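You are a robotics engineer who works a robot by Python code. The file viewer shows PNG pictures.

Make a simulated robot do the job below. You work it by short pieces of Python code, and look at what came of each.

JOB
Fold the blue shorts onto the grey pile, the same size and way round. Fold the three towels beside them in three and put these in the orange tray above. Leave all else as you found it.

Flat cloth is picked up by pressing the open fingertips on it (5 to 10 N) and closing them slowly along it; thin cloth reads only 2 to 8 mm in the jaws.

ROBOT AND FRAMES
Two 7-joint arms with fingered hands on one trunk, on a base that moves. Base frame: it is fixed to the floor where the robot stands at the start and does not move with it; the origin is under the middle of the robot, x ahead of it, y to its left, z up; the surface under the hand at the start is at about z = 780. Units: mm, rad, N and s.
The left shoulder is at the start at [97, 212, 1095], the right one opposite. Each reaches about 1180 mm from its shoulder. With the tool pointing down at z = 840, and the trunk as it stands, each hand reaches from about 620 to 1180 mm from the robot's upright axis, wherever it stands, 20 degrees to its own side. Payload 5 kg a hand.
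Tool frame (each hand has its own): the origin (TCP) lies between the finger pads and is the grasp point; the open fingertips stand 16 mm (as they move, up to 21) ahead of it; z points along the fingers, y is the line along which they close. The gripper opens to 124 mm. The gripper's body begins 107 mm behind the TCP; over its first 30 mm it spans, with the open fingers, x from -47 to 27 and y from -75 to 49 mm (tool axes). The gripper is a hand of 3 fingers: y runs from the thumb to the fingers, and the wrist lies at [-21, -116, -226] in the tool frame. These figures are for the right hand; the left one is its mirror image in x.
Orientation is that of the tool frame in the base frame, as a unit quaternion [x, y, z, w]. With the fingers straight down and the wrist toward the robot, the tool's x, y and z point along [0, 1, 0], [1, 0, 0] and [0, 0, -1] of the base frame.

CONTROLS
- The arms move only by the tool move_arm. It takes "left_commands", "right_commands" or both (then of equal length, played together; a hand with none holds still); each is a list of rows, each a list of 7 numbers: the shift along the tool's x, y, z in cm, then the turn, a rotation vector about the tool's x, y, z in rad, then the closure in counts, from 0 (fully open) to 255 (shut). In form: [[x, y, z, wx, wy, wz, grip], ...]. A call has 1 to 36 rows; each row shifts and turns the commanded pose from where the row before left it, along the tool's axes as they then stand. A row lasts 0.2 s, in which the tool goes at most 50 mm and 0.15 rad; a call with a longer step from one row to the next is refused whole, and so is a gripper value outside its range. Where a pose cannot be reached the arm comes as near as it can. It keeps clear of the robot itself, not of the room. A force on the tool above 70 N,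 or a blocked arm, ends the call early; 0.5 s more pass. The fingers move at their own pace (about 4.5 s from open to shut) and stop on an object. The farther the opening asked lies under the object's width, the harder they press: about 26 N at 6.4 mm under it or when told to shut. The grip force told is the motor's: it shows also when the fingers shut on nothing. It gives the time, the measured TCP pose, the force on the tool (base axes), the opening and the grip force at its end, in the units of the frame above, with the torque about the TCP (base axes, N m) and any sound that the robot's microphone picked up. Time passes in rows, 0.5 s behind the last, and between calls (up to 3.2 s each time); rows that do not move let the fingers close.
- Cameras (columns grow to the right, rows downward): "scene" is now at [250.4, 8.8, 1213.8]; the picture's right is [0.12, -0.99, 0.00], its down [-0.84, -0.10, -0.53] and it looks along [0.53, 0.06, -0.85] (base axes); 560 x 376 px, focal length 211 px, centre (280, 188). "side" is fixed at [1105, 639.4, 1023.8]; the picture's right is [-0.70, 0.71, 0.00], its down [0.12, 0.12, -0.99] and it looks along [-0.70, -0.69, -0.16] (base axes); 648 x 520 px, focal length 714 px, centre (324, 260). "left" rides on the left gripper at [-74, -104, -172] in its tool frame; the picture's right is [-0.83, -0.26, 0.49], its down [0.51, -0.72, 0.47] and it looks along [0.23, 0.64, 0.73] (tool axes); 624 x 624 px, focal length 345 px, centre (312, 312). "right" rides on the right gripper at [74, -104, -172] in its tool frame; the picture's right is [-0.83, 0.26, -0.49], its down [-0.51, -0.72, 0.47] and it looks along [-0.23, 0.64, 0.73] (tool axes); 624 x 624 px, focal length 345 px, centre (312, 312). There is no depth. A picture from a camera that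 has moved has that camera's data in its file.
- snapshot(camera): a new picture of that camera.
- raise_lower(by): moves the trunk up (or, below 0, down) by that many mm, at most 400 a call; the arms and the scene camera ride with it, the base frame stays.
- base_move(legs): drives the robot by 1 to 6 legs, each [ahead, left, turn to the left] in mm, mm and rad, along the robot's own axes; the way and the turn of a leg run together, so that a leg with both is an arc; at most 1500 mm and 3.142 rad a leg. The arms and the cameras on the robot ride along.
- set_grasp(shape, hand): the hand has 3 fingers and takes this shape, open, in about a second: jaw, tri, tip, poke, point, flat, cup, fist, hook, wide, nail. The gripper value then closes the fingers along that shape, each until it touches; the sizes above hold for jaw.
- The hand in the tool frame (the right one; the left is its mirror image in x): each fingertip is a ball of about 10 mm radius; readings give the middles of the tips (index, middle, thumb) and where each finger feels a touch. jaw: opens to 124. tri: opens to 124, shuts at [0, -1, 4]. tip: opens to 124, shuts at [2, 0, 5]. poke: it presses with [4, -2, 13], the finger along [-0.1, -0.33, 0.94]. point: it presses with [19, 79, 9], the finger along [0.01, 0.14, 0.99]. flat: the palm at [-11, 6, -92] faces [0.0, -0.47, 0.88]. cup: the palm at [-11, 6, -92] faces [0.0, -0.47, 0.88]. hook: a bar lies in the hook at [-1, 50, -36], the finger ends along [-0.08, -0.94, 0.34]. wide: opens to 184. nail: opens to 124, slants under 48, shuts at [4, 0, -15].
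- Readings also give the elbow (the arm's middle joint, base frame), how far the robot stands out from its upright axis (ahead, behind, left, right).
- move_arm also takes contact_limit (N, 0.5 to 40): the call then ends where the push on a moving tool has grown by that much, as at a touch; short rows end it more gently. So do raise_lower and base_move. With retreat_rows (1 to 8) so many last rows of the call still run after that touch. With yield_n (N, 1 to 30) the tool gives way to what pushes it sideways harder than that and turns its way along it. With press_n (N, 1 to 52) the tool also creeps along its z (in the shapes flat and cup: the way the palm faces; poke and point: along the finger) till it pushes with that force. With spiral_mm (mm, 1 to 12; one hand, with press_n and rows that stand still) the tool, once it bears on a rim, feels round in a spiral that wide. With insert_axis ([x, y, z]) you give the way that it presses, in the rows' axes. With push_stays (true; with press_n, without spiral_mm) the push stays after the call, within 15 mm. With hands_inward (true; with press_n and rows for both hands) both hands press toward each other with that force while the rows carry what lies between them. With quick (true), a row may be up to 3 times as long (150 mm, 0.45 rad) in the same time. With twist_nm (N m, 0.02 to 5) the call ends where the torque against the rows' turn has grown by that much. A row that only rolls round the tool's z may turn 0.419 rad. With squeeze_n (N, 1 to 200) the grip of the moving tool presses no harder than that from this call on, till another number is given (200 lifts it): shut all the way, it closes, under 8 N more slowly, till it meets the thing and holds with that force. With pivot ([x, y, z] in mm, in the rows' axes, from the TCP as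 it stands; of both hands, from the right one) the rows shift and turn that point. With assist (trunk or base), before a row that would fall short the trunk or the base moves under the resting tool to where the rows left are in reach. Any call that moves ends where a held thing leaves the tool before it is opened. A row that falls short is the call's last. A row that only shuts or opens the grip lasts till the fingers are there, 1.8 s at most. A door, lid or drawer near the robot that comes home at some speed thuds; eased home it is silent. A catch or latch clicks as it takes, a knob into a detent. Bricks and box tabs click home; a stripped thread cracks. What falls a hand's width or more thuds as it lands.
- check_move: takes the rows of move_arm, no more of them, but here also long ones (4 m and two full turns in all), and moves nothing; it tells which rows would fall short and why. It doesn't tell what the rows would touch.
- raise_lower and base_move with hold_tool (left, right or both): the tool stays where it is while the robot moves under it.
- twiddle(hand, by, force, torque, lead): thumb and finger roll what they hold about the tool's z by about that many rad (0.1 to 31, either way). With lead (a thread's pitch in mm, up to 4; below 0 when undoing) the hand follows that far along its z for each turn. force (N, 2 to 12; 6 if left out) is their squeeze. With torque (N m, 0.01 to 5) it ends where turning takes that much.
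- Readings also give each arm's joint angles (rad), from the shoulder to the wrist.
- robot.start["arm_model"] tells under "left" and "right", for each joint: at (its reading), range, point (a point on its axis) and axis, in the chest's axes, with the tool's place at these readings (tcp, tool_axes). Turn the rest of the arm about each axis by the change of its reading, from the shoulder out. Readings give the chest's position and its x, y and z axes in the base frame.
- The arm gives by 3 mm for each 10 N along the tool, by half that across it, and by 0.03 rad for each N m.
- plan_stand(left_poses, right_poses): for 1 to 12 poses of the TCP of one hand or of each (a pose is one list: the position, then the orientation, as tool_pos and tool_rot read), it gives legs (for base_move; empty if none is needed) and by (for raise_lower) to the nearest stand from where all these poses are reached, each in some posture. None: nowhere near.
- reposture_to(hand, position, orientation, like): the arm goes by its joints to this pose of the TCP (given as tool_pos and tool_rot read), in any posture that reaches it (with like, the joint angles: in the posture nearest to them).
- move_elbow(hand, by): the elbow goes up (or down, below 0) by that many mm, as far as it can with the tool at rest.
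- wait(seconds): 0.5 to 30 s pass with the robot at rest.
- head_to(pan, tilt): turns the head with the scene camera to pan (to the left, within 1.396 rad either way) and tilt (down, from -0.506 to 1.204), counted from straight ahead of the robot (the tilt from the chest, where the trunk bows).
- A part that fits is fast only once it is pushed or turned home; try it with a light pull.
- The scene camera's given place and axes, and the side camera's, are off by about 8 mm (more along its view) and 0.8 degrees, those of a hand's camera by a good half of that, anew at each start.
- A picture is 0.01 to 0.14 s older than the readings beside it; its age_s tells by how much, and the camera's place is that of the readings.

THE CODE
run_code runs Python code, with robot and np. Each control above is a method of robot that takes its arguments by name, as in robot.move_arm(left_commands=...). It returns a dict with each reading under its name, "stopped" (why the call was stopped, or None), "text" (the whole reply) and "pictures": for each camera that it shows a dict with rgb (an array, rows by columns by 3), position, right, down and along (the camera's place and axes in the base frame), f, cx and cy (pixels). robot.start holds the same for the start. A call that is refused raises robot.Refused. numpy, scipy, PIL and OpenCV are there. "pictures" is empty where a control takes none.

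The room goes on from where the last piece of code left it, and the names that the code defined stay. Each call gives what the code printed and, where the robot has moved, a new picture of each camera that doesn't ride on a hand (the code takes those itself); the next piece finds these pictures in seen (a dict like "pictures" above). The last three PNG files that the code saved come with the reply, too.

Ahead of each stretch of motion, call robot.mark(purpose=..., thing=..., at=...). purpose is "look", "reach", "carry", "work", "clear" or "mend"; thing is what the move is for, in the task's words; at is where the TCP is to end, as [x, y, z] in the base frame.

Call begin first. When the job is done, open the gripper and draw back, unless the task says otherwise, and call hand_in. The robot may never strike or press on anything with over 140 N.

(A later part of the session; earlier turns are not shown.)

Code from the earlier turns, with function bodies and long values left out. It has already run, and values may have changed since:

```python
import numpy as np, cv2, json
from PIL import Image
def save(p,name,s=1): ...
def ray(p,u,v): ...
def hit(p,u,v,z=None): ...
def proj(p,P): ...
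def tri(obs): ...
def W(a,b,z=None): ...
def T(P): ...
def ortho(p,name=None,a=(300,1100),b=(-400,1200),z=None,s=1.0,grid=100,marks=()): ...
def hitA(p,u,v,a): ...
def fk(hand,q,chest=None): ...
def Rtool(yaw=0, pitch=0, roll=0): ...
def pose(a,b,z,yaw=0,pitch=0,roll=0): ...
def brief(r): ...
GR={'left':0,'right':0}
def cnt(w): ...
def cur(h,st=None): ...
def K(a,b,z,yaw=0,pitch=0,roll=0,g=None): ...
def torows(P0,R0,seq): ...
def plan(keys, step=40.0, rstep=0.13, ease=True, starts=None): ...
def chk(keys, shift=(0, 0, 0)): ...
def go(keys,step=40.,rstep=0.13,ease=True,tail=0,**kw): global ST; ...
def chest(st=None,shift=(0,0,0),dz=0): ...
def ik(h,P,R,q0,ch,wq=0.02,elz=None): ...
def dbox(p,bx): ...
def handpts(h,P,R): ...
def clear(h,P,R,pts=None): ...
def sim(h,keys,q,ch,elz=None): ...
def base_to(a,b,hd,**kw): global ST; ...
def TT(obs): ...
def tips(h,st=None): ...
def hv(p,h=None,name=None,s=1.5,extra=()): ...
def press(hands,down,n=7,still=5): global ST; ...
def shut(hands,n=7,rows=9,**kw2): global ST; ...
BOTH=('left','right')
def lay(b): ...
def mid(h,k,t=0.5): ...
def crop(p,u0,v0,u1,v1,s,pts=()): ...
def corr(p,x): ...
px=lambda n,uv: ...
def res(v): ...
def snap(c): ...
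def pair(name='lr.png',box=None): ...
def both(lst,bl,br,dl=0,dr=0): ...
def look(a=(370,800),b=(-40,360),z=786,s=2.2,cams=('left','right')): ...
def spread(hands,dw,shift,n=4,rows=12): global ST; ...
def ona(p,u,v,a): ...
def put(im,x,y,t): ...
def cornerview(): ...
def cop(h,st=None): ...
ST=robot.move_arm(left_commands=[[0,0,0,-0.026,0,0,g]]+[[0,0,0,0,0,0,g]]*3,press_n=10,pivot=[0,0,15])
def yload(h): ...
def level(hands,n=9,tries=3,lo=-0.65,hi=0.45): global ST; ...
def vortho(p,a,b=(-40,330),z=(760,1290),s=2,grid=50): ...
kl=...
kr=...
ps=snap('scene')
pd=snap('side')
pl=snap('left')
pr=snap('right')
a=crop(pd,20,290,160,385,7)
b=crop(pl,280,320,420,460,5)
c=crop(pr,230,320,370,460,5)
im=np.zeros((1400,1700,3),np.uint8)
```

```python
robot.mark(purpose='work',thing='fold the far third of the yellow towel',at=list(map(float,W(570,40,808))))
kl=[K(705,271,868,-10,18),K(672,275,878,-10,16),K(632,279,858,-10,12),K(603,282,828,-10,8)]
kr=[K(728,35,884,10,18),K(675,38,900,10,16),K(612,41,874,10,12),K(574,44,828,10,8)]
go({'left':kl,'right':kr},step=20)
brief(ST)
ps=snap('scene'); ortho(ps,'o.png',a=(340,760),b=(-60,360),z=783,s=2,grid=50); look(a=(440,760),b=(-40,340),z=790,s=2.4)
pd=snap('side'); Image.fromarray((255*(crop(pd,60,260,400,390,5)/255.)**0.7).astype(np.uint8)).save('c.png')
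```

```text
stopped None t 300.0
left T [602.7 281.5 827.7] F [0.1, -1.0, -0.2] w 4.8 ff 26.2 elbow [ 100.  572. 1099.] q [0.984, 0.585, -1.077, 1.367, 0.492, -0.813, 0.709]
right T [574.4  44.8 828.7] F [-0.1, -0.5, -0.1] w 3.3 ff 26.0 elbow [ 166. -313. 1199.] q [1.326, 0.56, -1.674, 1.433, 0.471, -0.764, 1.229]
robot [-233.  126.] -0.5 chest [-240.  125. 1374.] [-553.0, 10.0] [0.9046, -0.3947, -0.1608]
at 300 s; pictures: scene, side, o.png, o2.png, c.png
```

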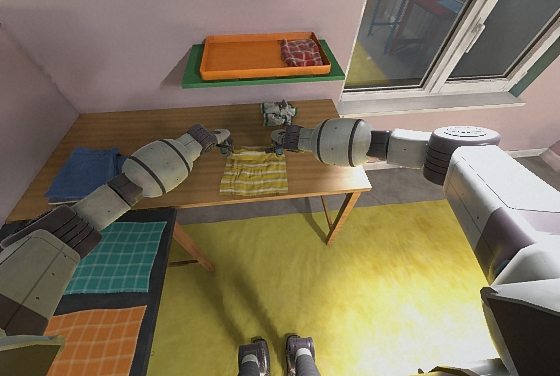

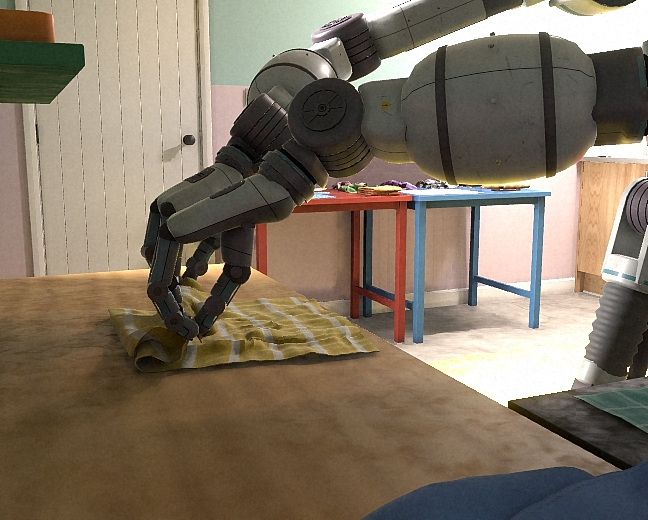

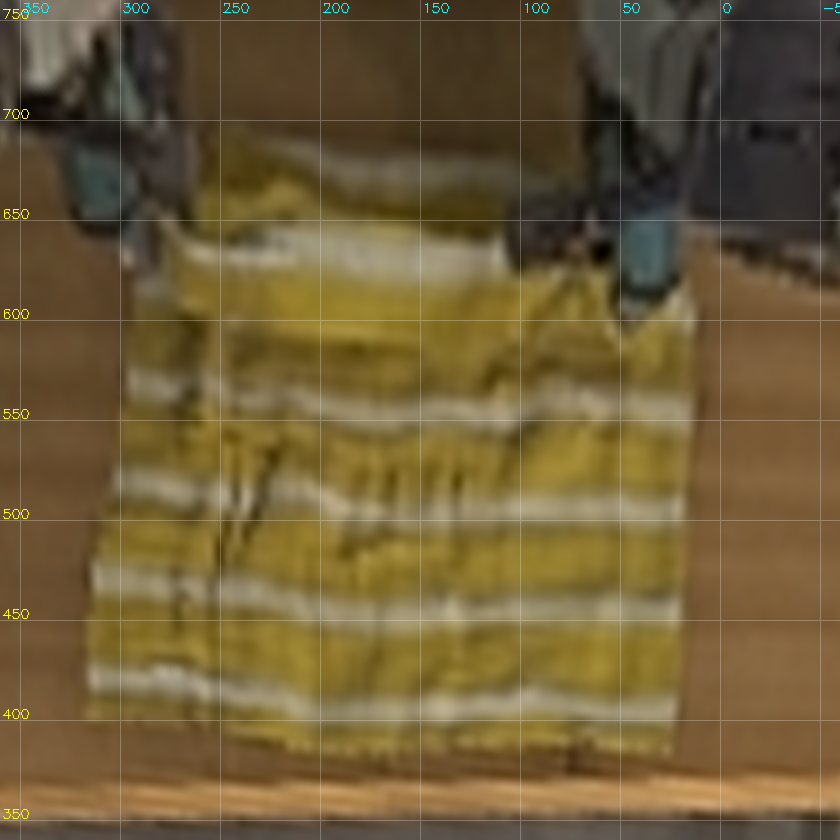

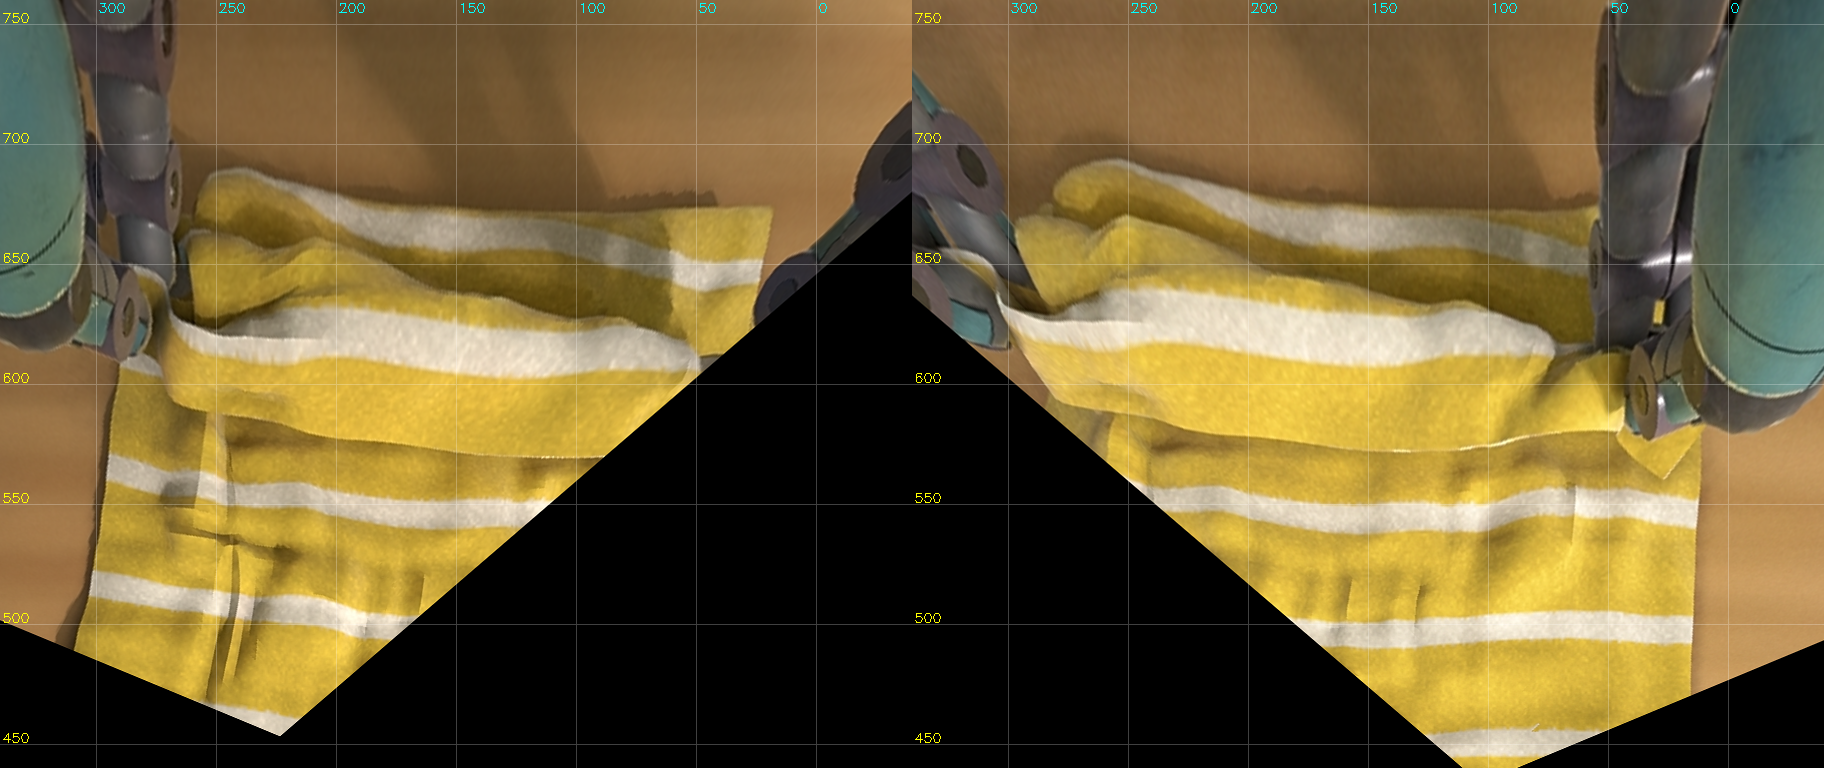

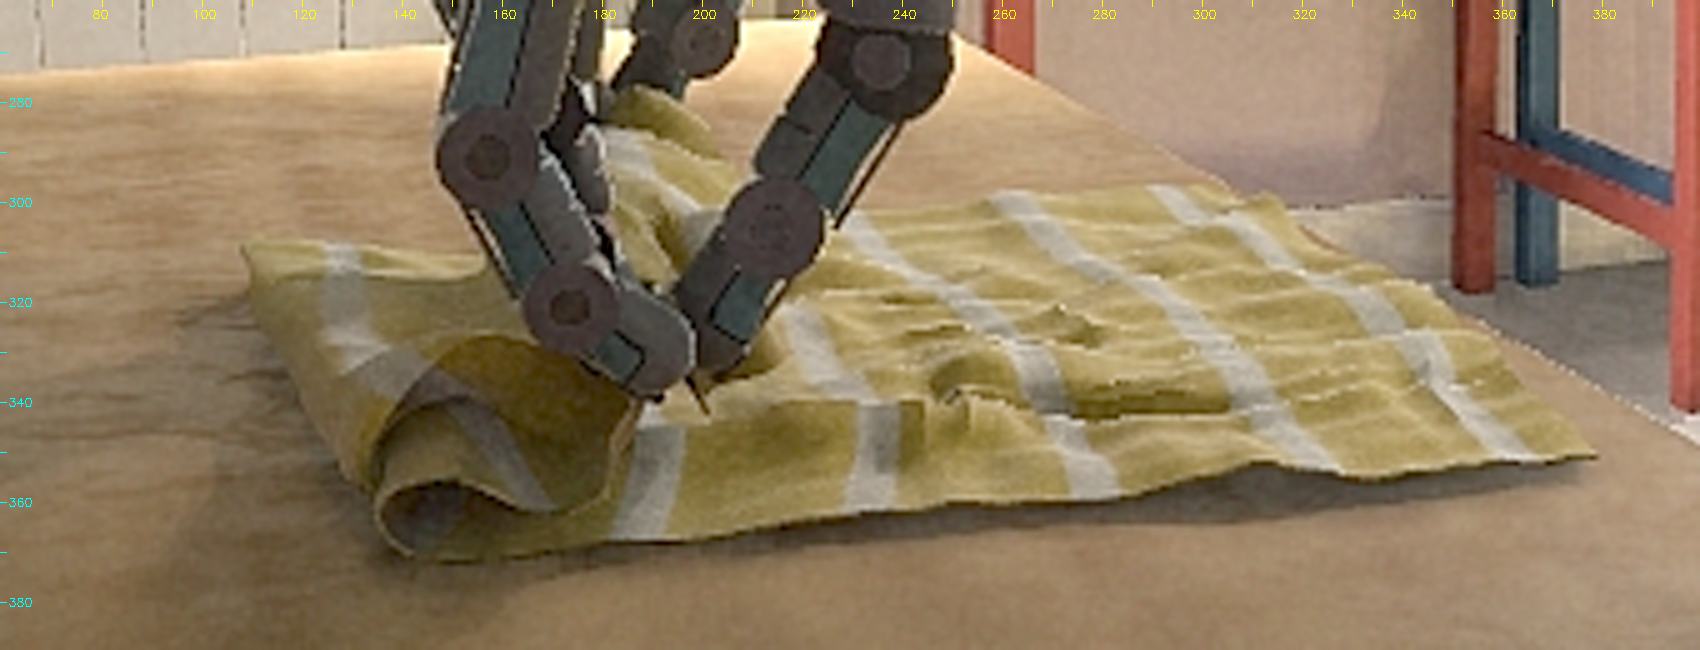

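```python
go({'left':[K(595,284,812,-10,3)],'right':[K(568,45,808,10,3)]},step=10)
robot.mark(purpose='clear',thing='corners of the yellow towel',at=list(map(float,W(600,45,880))))
GR['left']=cnt(5); GR['right']=cnt(4)
go({'left':[K(578,287,813,-10,0,g=cnt(40))],'right':[K(555,43,810,10,0,g=cnt(30))]},step=3,ease=False,tail=1)
pd=snap('side'); c1=(255*(crop(pd,60,260,400,390,5)/255.)**0.7).astype(np.uint8)
go({'left':[K(578,287,845,-8,0),K(600,283,875,-4,0)],'right':[K(555,43,845,8,0),K(590,42,875,4,0)]},step=20)
brief(ST)
ps=snap('scene'); ortho(ps,'o.png',a=(340,760),b=(-60,360),z=783,s=2,grid=50); look(a=(440,760),b=(-40,340),z=790,s=2.4)
pd=snap('side'); Image.fromarray(np.vstack([c1,(255*(crop(pd,60,260,400,390,5)/255.)**0.7).astype(np.uint8)])).save('c.png')
```

```text
stopped None t 305.8
left T [599.6 283.2 875.5] F [-0.4, -0.1, -0.5] w 38.9 ff 0.1 elbow [ 125.  567. 1127.] q [1.072, 0.572, -1.075, 1.381, 0.613, -1.044, 0.728]
right T [590.1  42.  875.3] F [-0.1, -0.4, -0.8] w 28.1 ff 0.0 elbow [ 189. -296. 1236.] q [1.426, 0.52, -1.67, 1.384, 0.749, -0.906, 1.126]
robot [-233.  126.] -0.5 chest [-240.  125. 1374.] [-553.0, 10.0] [0.9046, -0.3946, -0.1609]
at 306 s; pictures: scene, side, o.png, o2.png, c.png
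```

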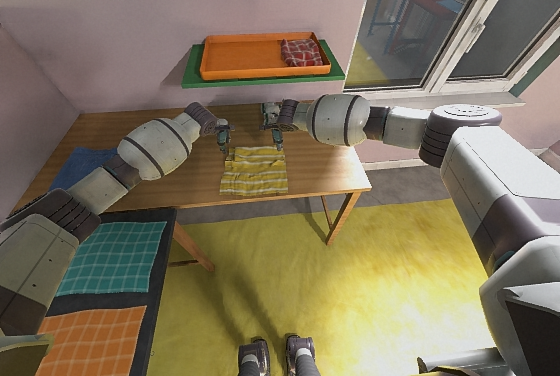

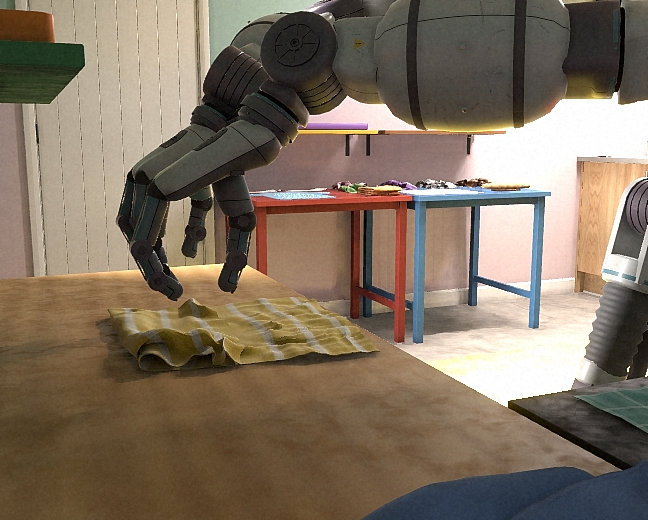

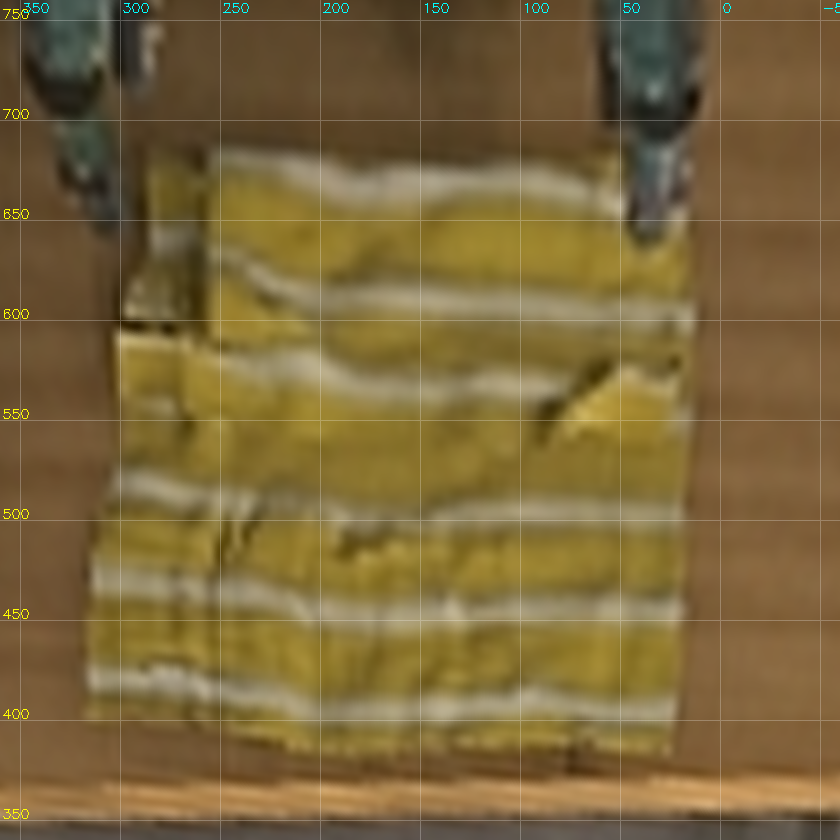

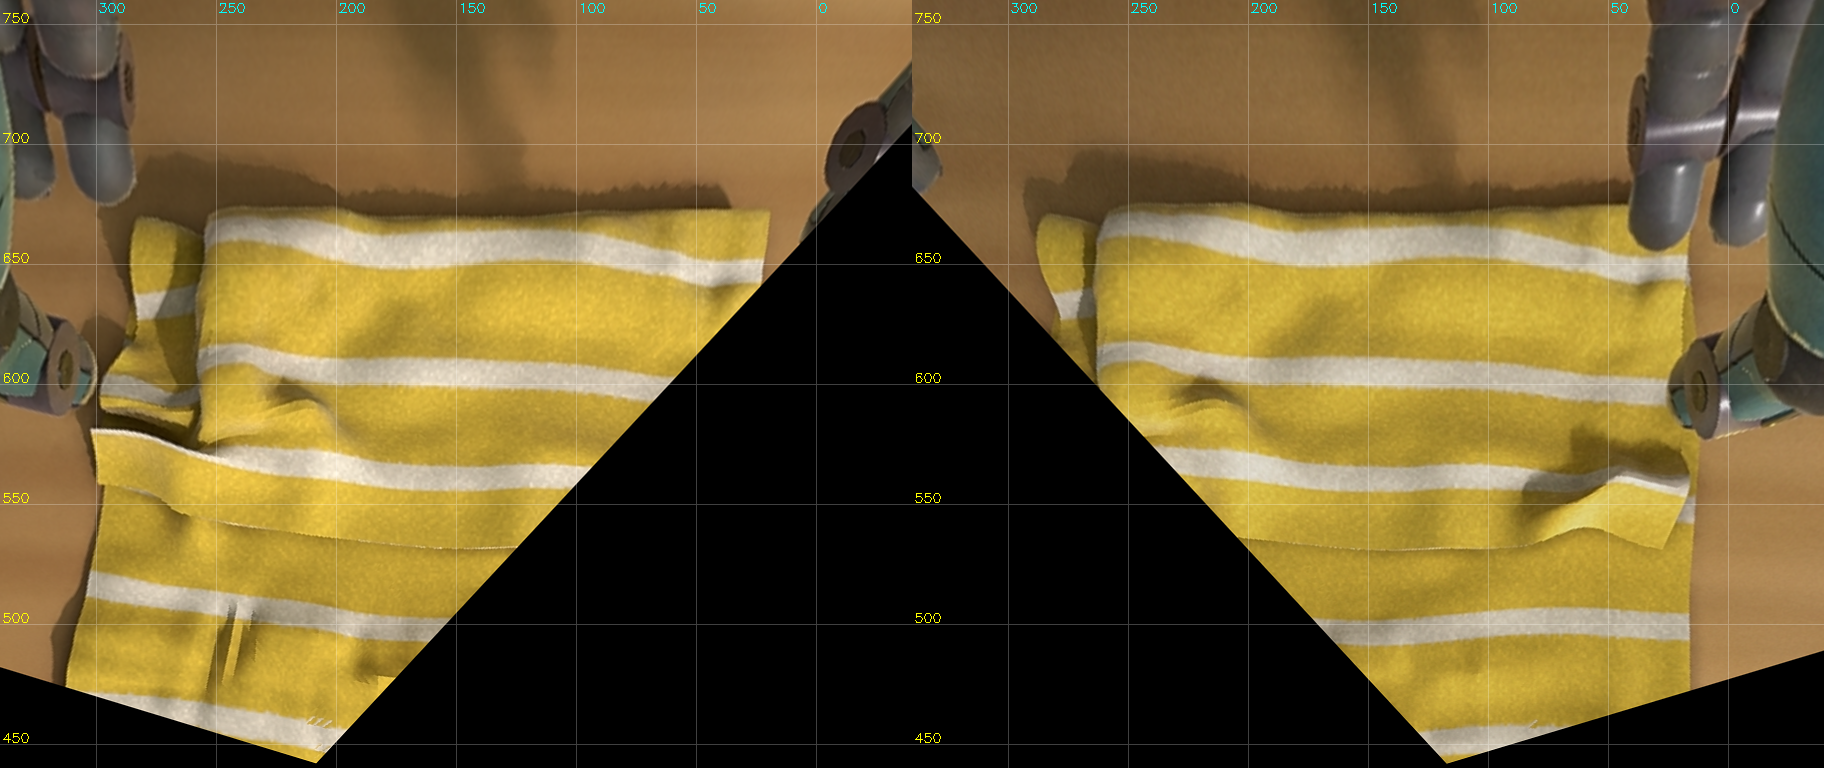

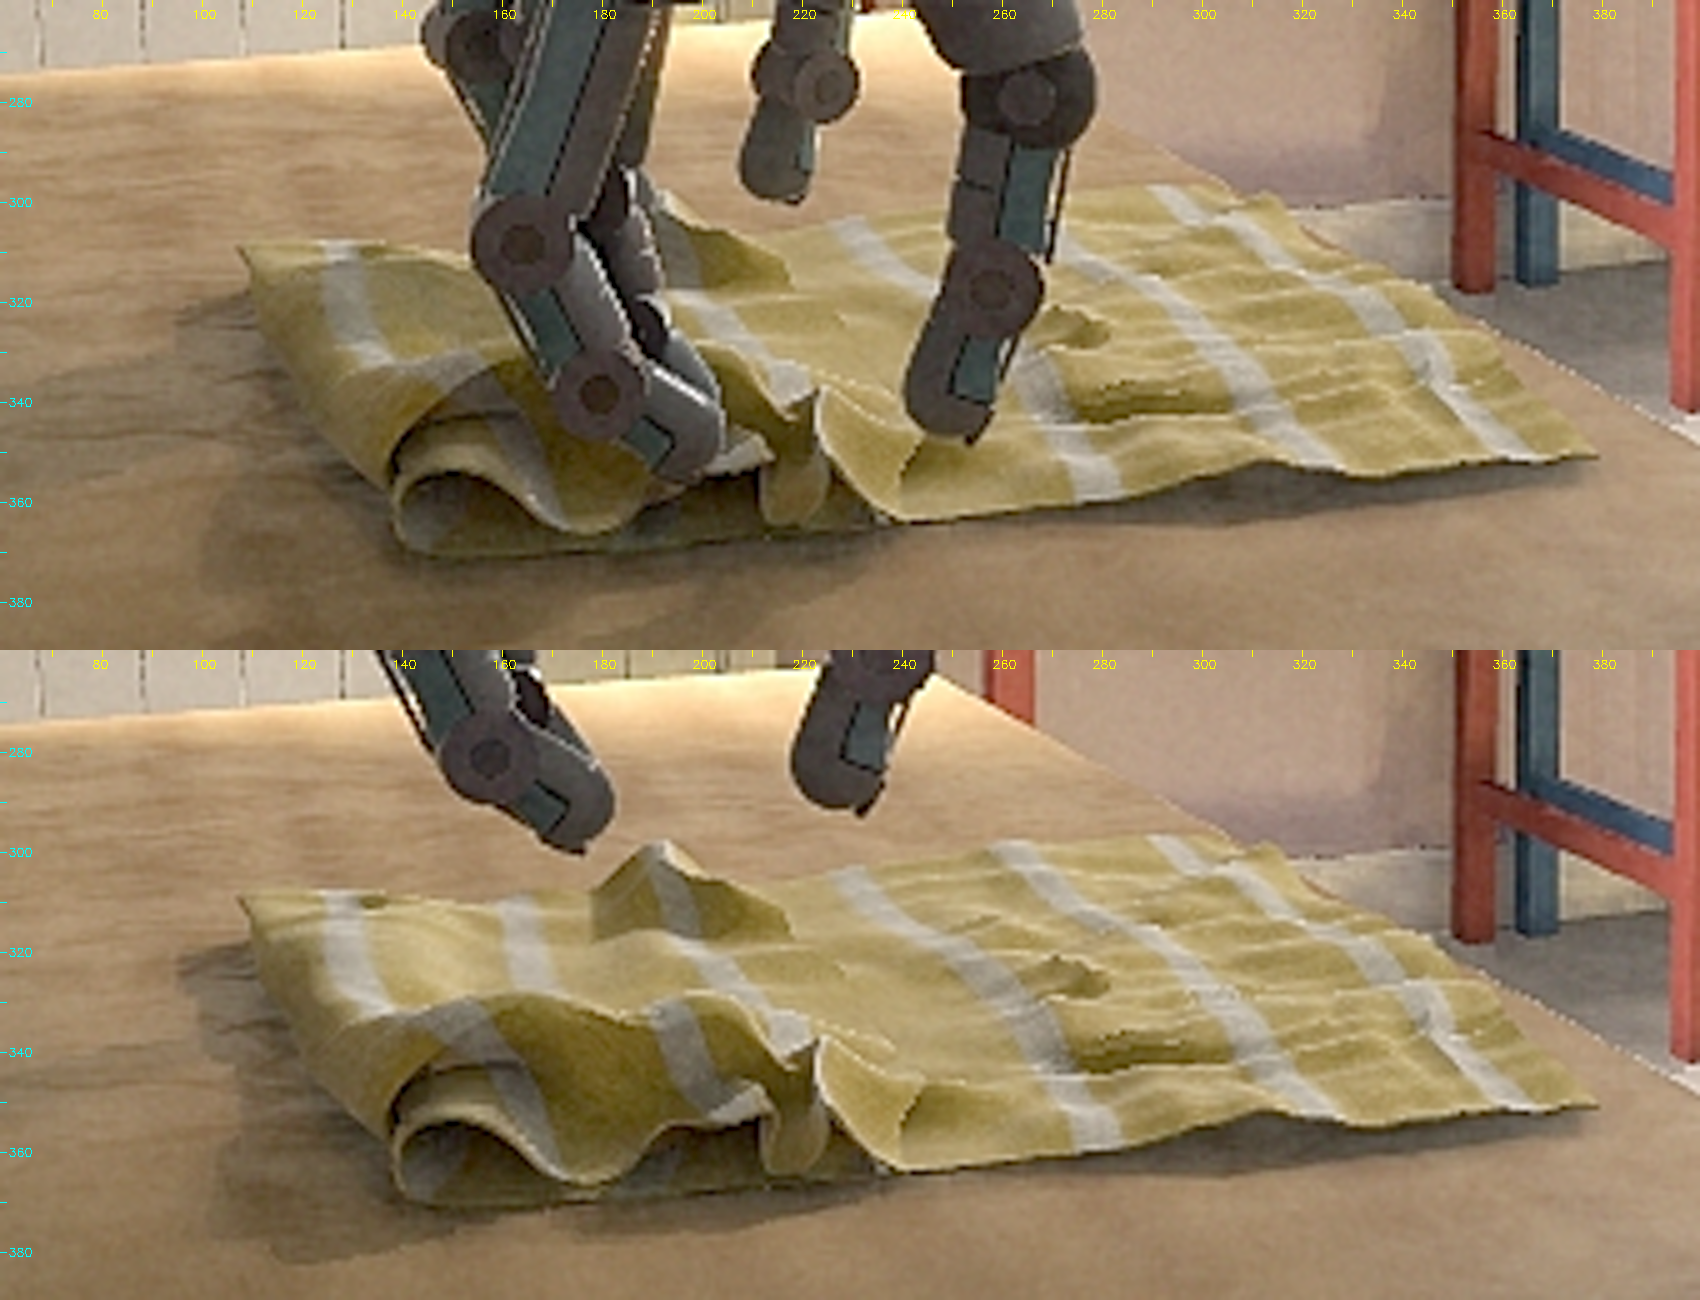

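```python
robot.mark(purpose='reach',thing='first fold of the yellow towel',at=list(map(float,W(662,38,798))))
go({'left':[K(650,276,850,0,-1,g=cnt(32)),K(661,273,815,0,-1)],'right':[K(648,39,850,0,-1,g=cnt(32)),K(662,38,815,0,-1)]},step=22)
press(BOTH,15,n=7,still=4)
brief(ST); print(cop('left')); print(cop('right'))
pair('lr.png',box=True)
pd=snap('side'); Image.fromarray((255*(crop(pd,60,260,400,390,5)/255.)**0.7).astype(np.uint8)).save('c.png')
```

```text
stopped None t 309.5
left T [659.3 272.4 797.2] F [-0.7, 0.0, 8.5] w 33.3 ff 0.0 elbow [ 158.  484. 1113.] q [1.094, 0.382, -1.093, 0.99, 0.588, -0.883, 0.677]
right T [661.6  37.5 795. ] F [0.3, -1.1, 9.9] w 31.4 ff 0.0 elbow [ 208. -206. 1193.] q [1.347, 0.319, -1.67, 0.932, 0.836, -0.737, 0.991]
robot [-233.  126.] -0.5 chest [-242.  125. 1374.] [-553.0, 10.0] [0.9051, -0.3948, -0.1578]
('F tool', array([-0.3, -0.8, -8.5]), 'M', array([ 0.252,  0.054, -0.02 ]), 'y of load', np.float64(-29.7), 'x', np.float64(6.3), None)
('F tool', array([-0.9,  0.6, -9.9]), 'M', array([ 0.213,  0.04 , -0.03 ]), 'y of load', np.float64(-21.5), 'x', np.float64(4.0), [[12.7, 25.0, 16.3], None, None])
at 309 s; pictures: scene, side, lr.png, c.png
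```

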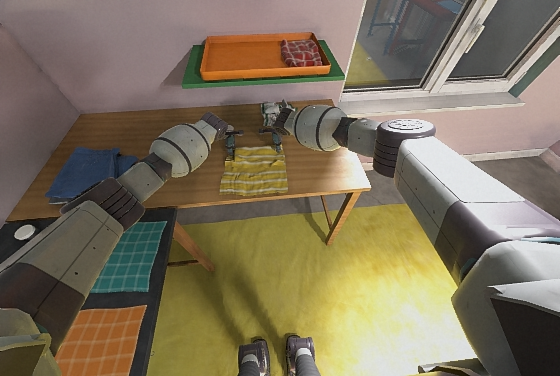

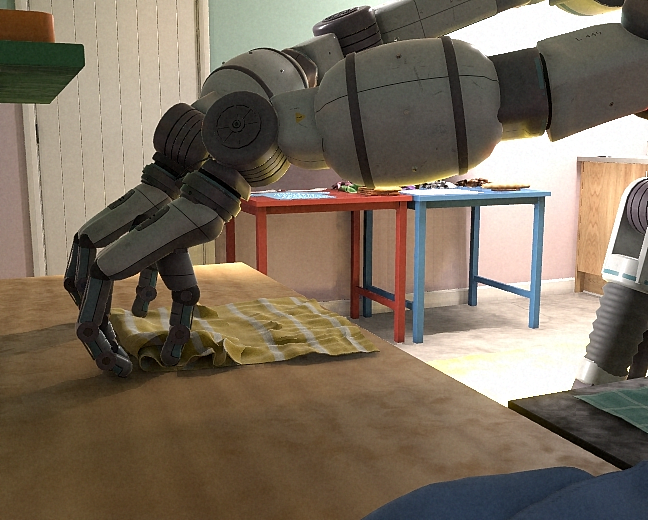

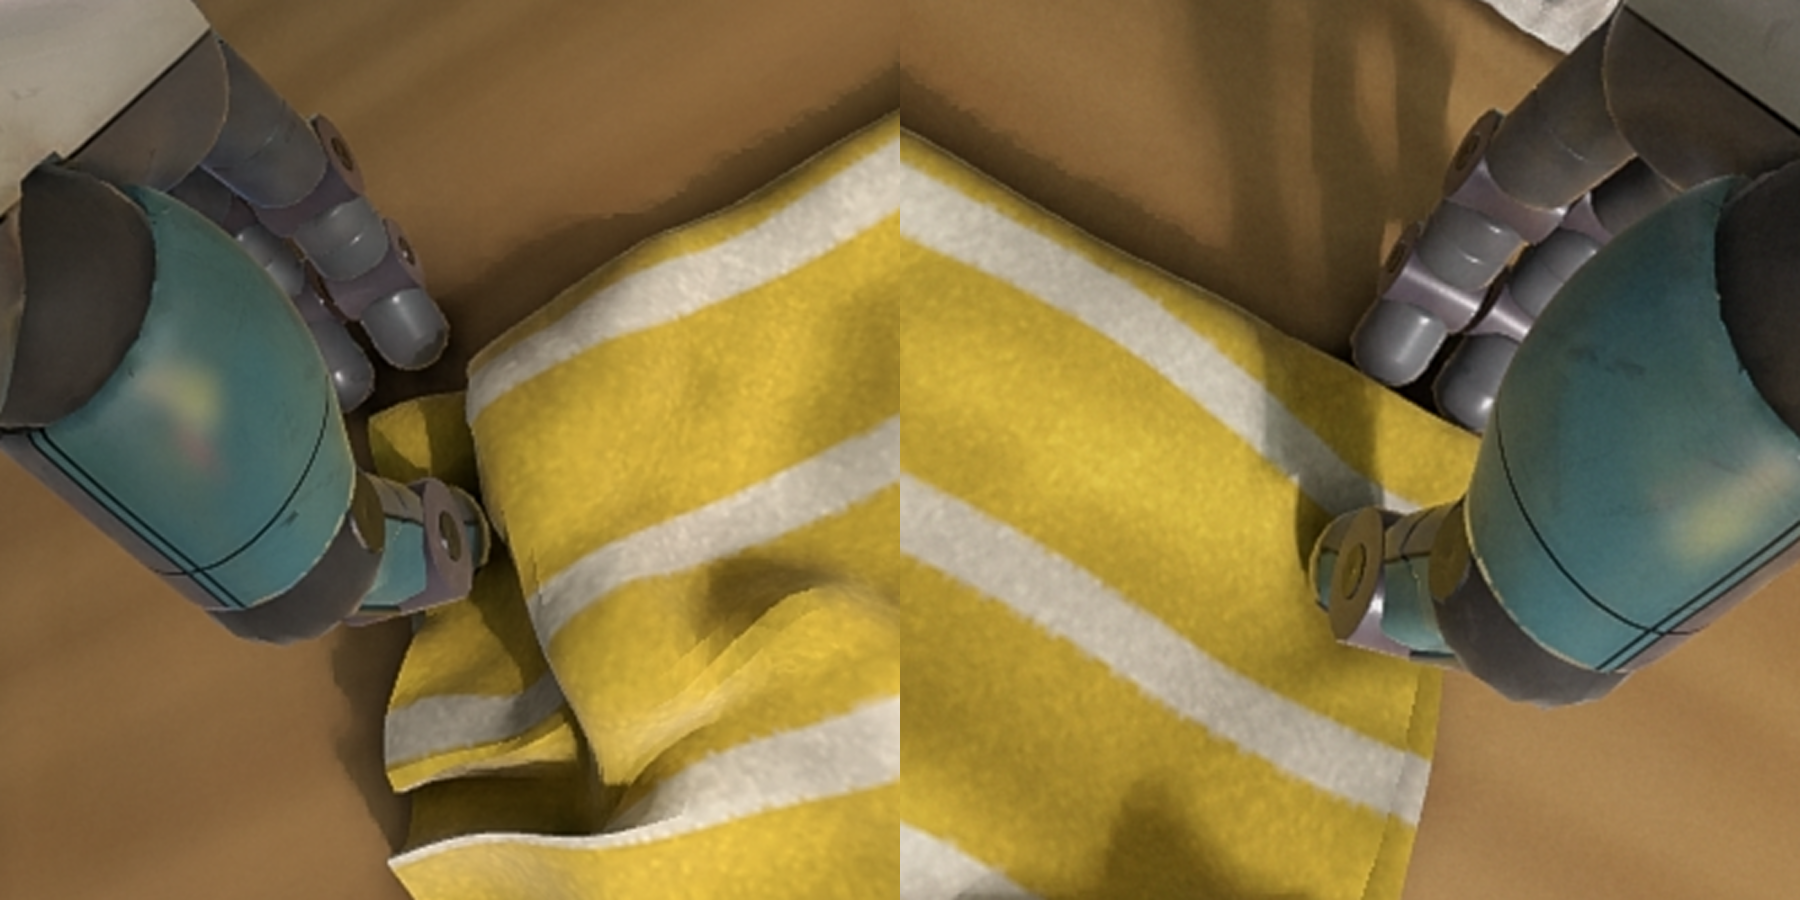

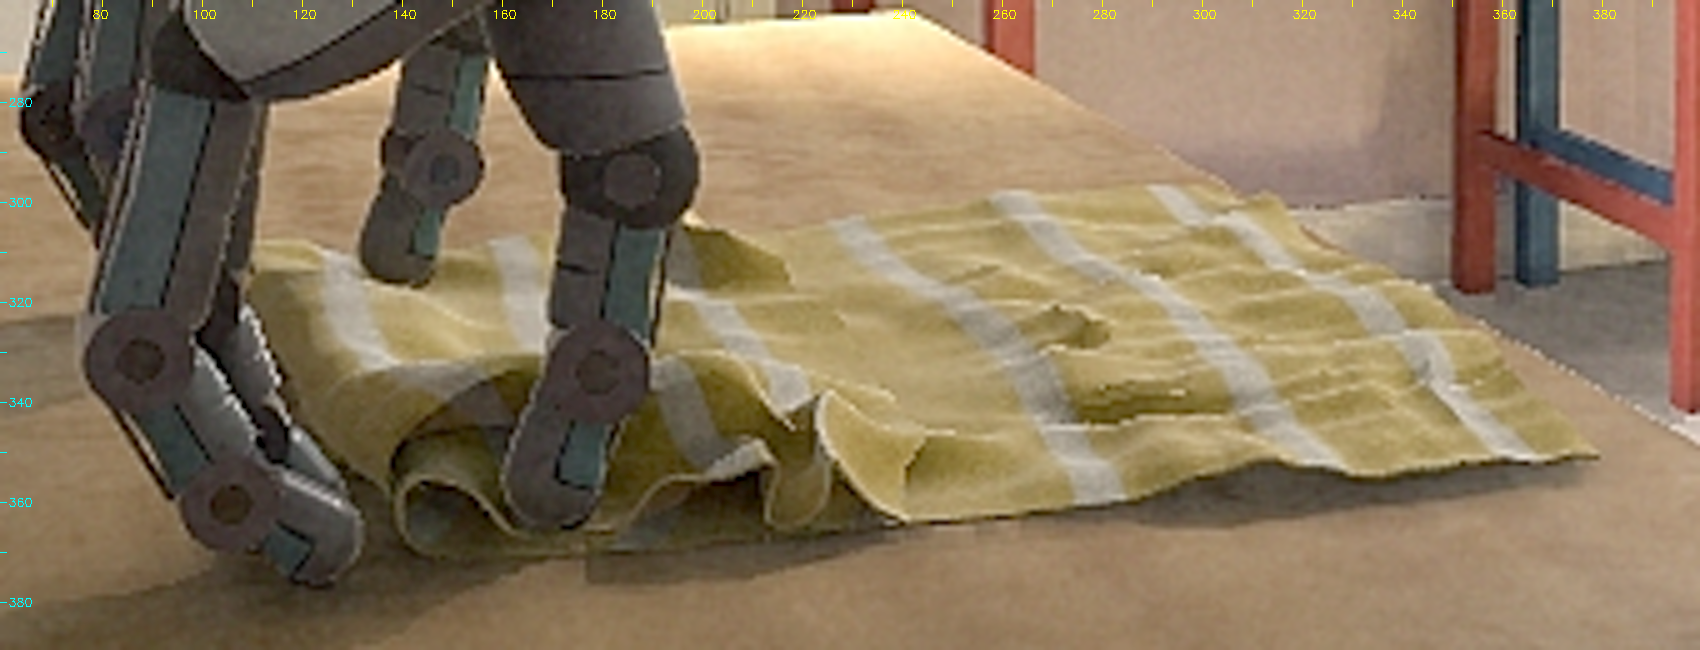

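```python
shut(BOTH,n=8,rows=7); brief(ST); print(ST['left_fingertips'],ST['right_fingertips'])
pair('lr.png',box=True)
pd=snap('side'); Image.fromarray((255*(crop(pd,60,260,400,390,5)/255.)**0.7).astype(np.uint8)).save('c.png')
```

```text
stopped None t 314.0
left T [660.9 272.7 796.5] F [-1.7, 0.3, 6.6] w 1.9 ff 25.7 elbow [ 157.  484. 1111.] q [1.091, 0.384, -1.089, 0.993, 0.578, -0.874, 0.682]
right T [662.1  38.2 794.2] F [1.1, -0.4, 5.9] w 4.8 ff 25.8 elbow [ 208. -206. 1192.] q [1.346, 0.319, -1.665, 0.934, 0.831, -0.738, 0.991]
robot [-233.  126.] -0.5 chest [-242.  125. 1374.] [-553.0, 10.0] [0.9049, -0.3948, -0.1588]
[[-8.3, 10.6, 5.0], [16.9, 4.5, 1.1], [1.3, -6.2, 1.9]] [[8.9, 11.1, 5.2], [-15.8, 8.0, 2.8], [0.5, -6.3, 1.1]]
at 314 s; pictures: scene, side, lr.png, c.png
```

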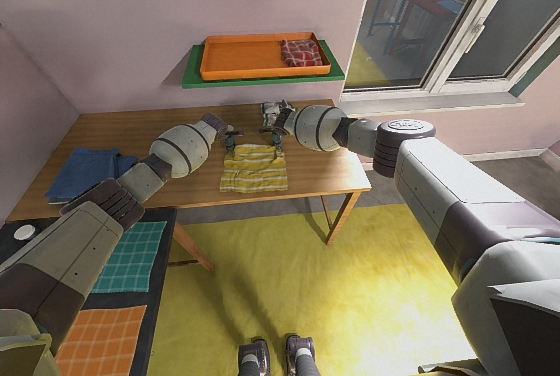

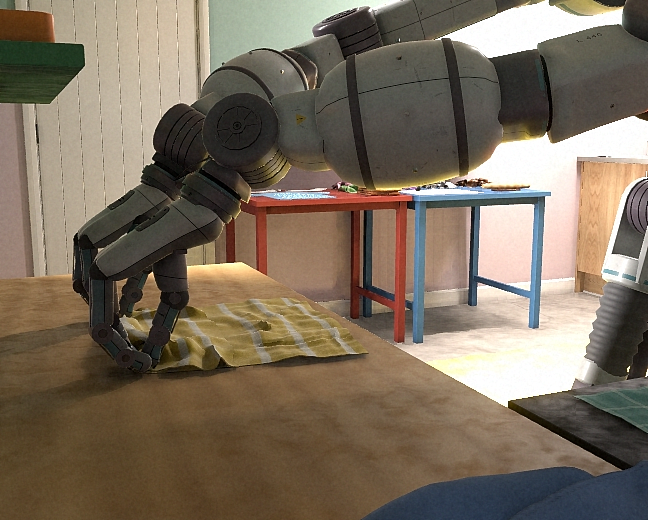

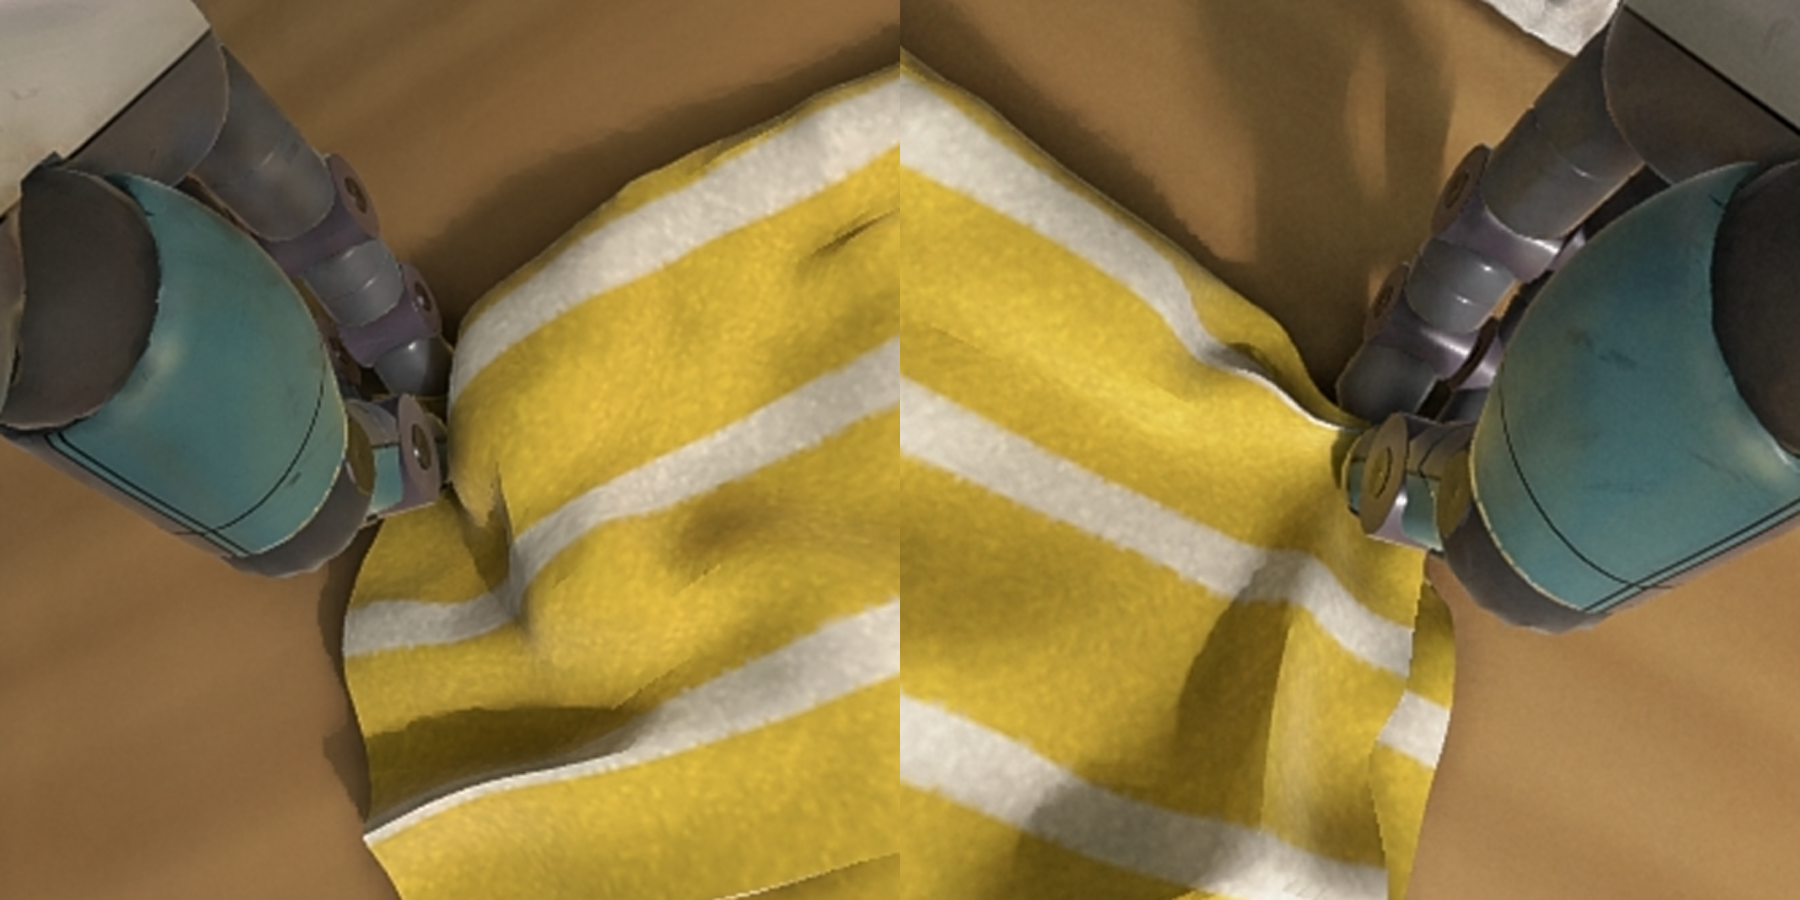

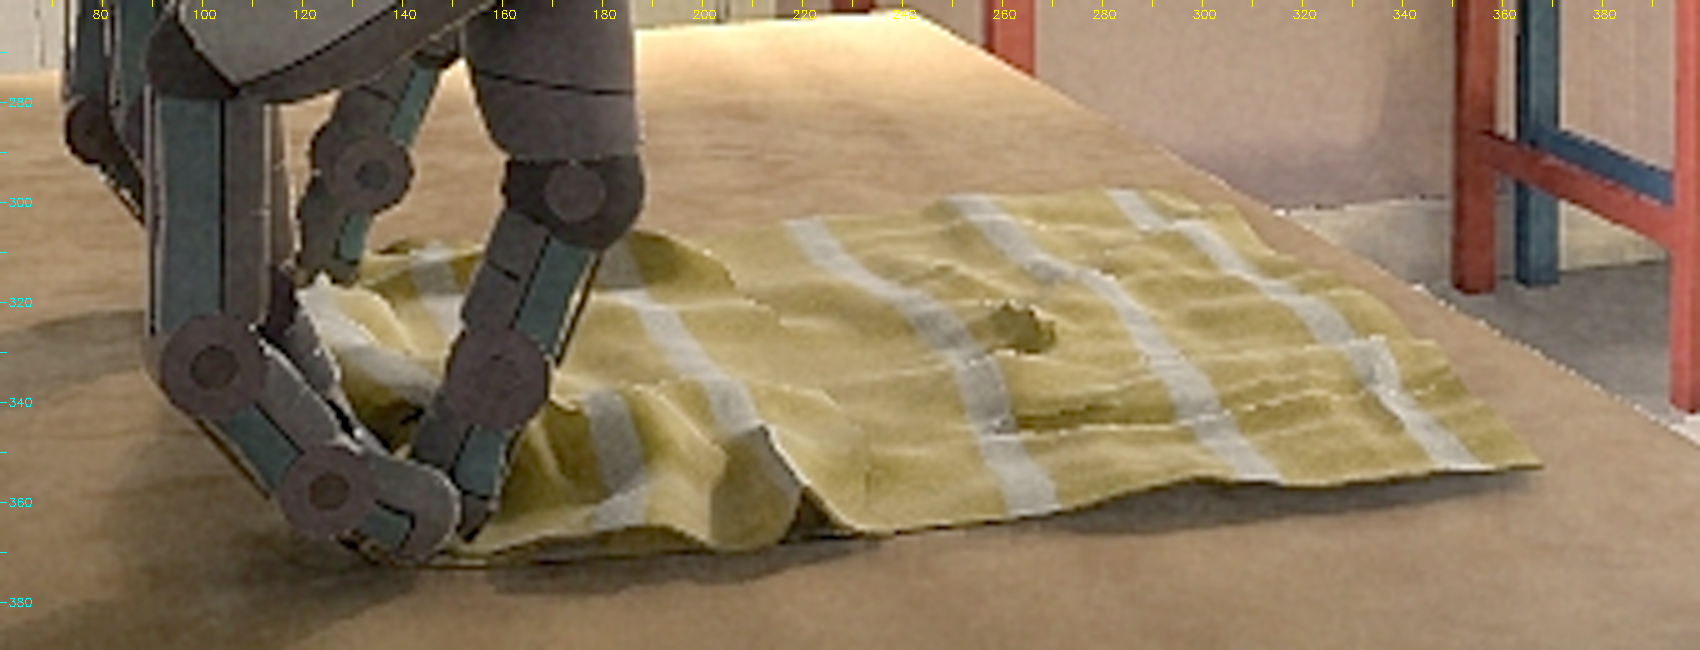

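```python
robot.mark(purpose='work',thing='second fold of the yellow towel',at=list(map(float,W(425,44,812))))
go({'left':[K(655,275,838,0,0)],'right':[K(655,38,836,0,0)]},step=10)
brief(ST); print(ST['left_fingertips'],ST['right_fingertips'])
pair('lr.png')
pd=snap('side'); Image.fromarray((255*(crop(pd,60,260,400,390,5)/255.)**0.7).astype(np.uint8)).save('c.png')
```

```text
off left 5.3 0.013
off right 5.7 0.008
stopped None t 316.8
left T [655.3 275.1 832.7] F [0.0, -0.1, -0.6] w 0.7 ff 25.7 elbow [ 154.  502. 1120.] q [1.101, 0.424, -1.07, 1.094, 0.579, -0.963, 0.702]
right T [654.6  37.7 830.3] F [0.3, -0.4, 0.2] w 1.5 ff 26.0 elbow [ 206. -230. 1209.] q [1.377, 0.374, -1.648, 1.061, 0.785, -0.822, 1.047]
robot [-233.  126.] -0.5 chest [-240.  125. 1374.] [-553.0, 10.0] [0.9048, -0.3947, -0.1598]
[[-8.3, 10.6, 5.0], [14.7, 3.1, 1.3], [1.3, -6.2, 1.9]] [[7.9, 11.2, 4.8], [-14.7, 7.2, 2.4], [-0.2, -5.9, 2.5]]
at 317 s; pictures: scene, side, lr.png, c.png
```

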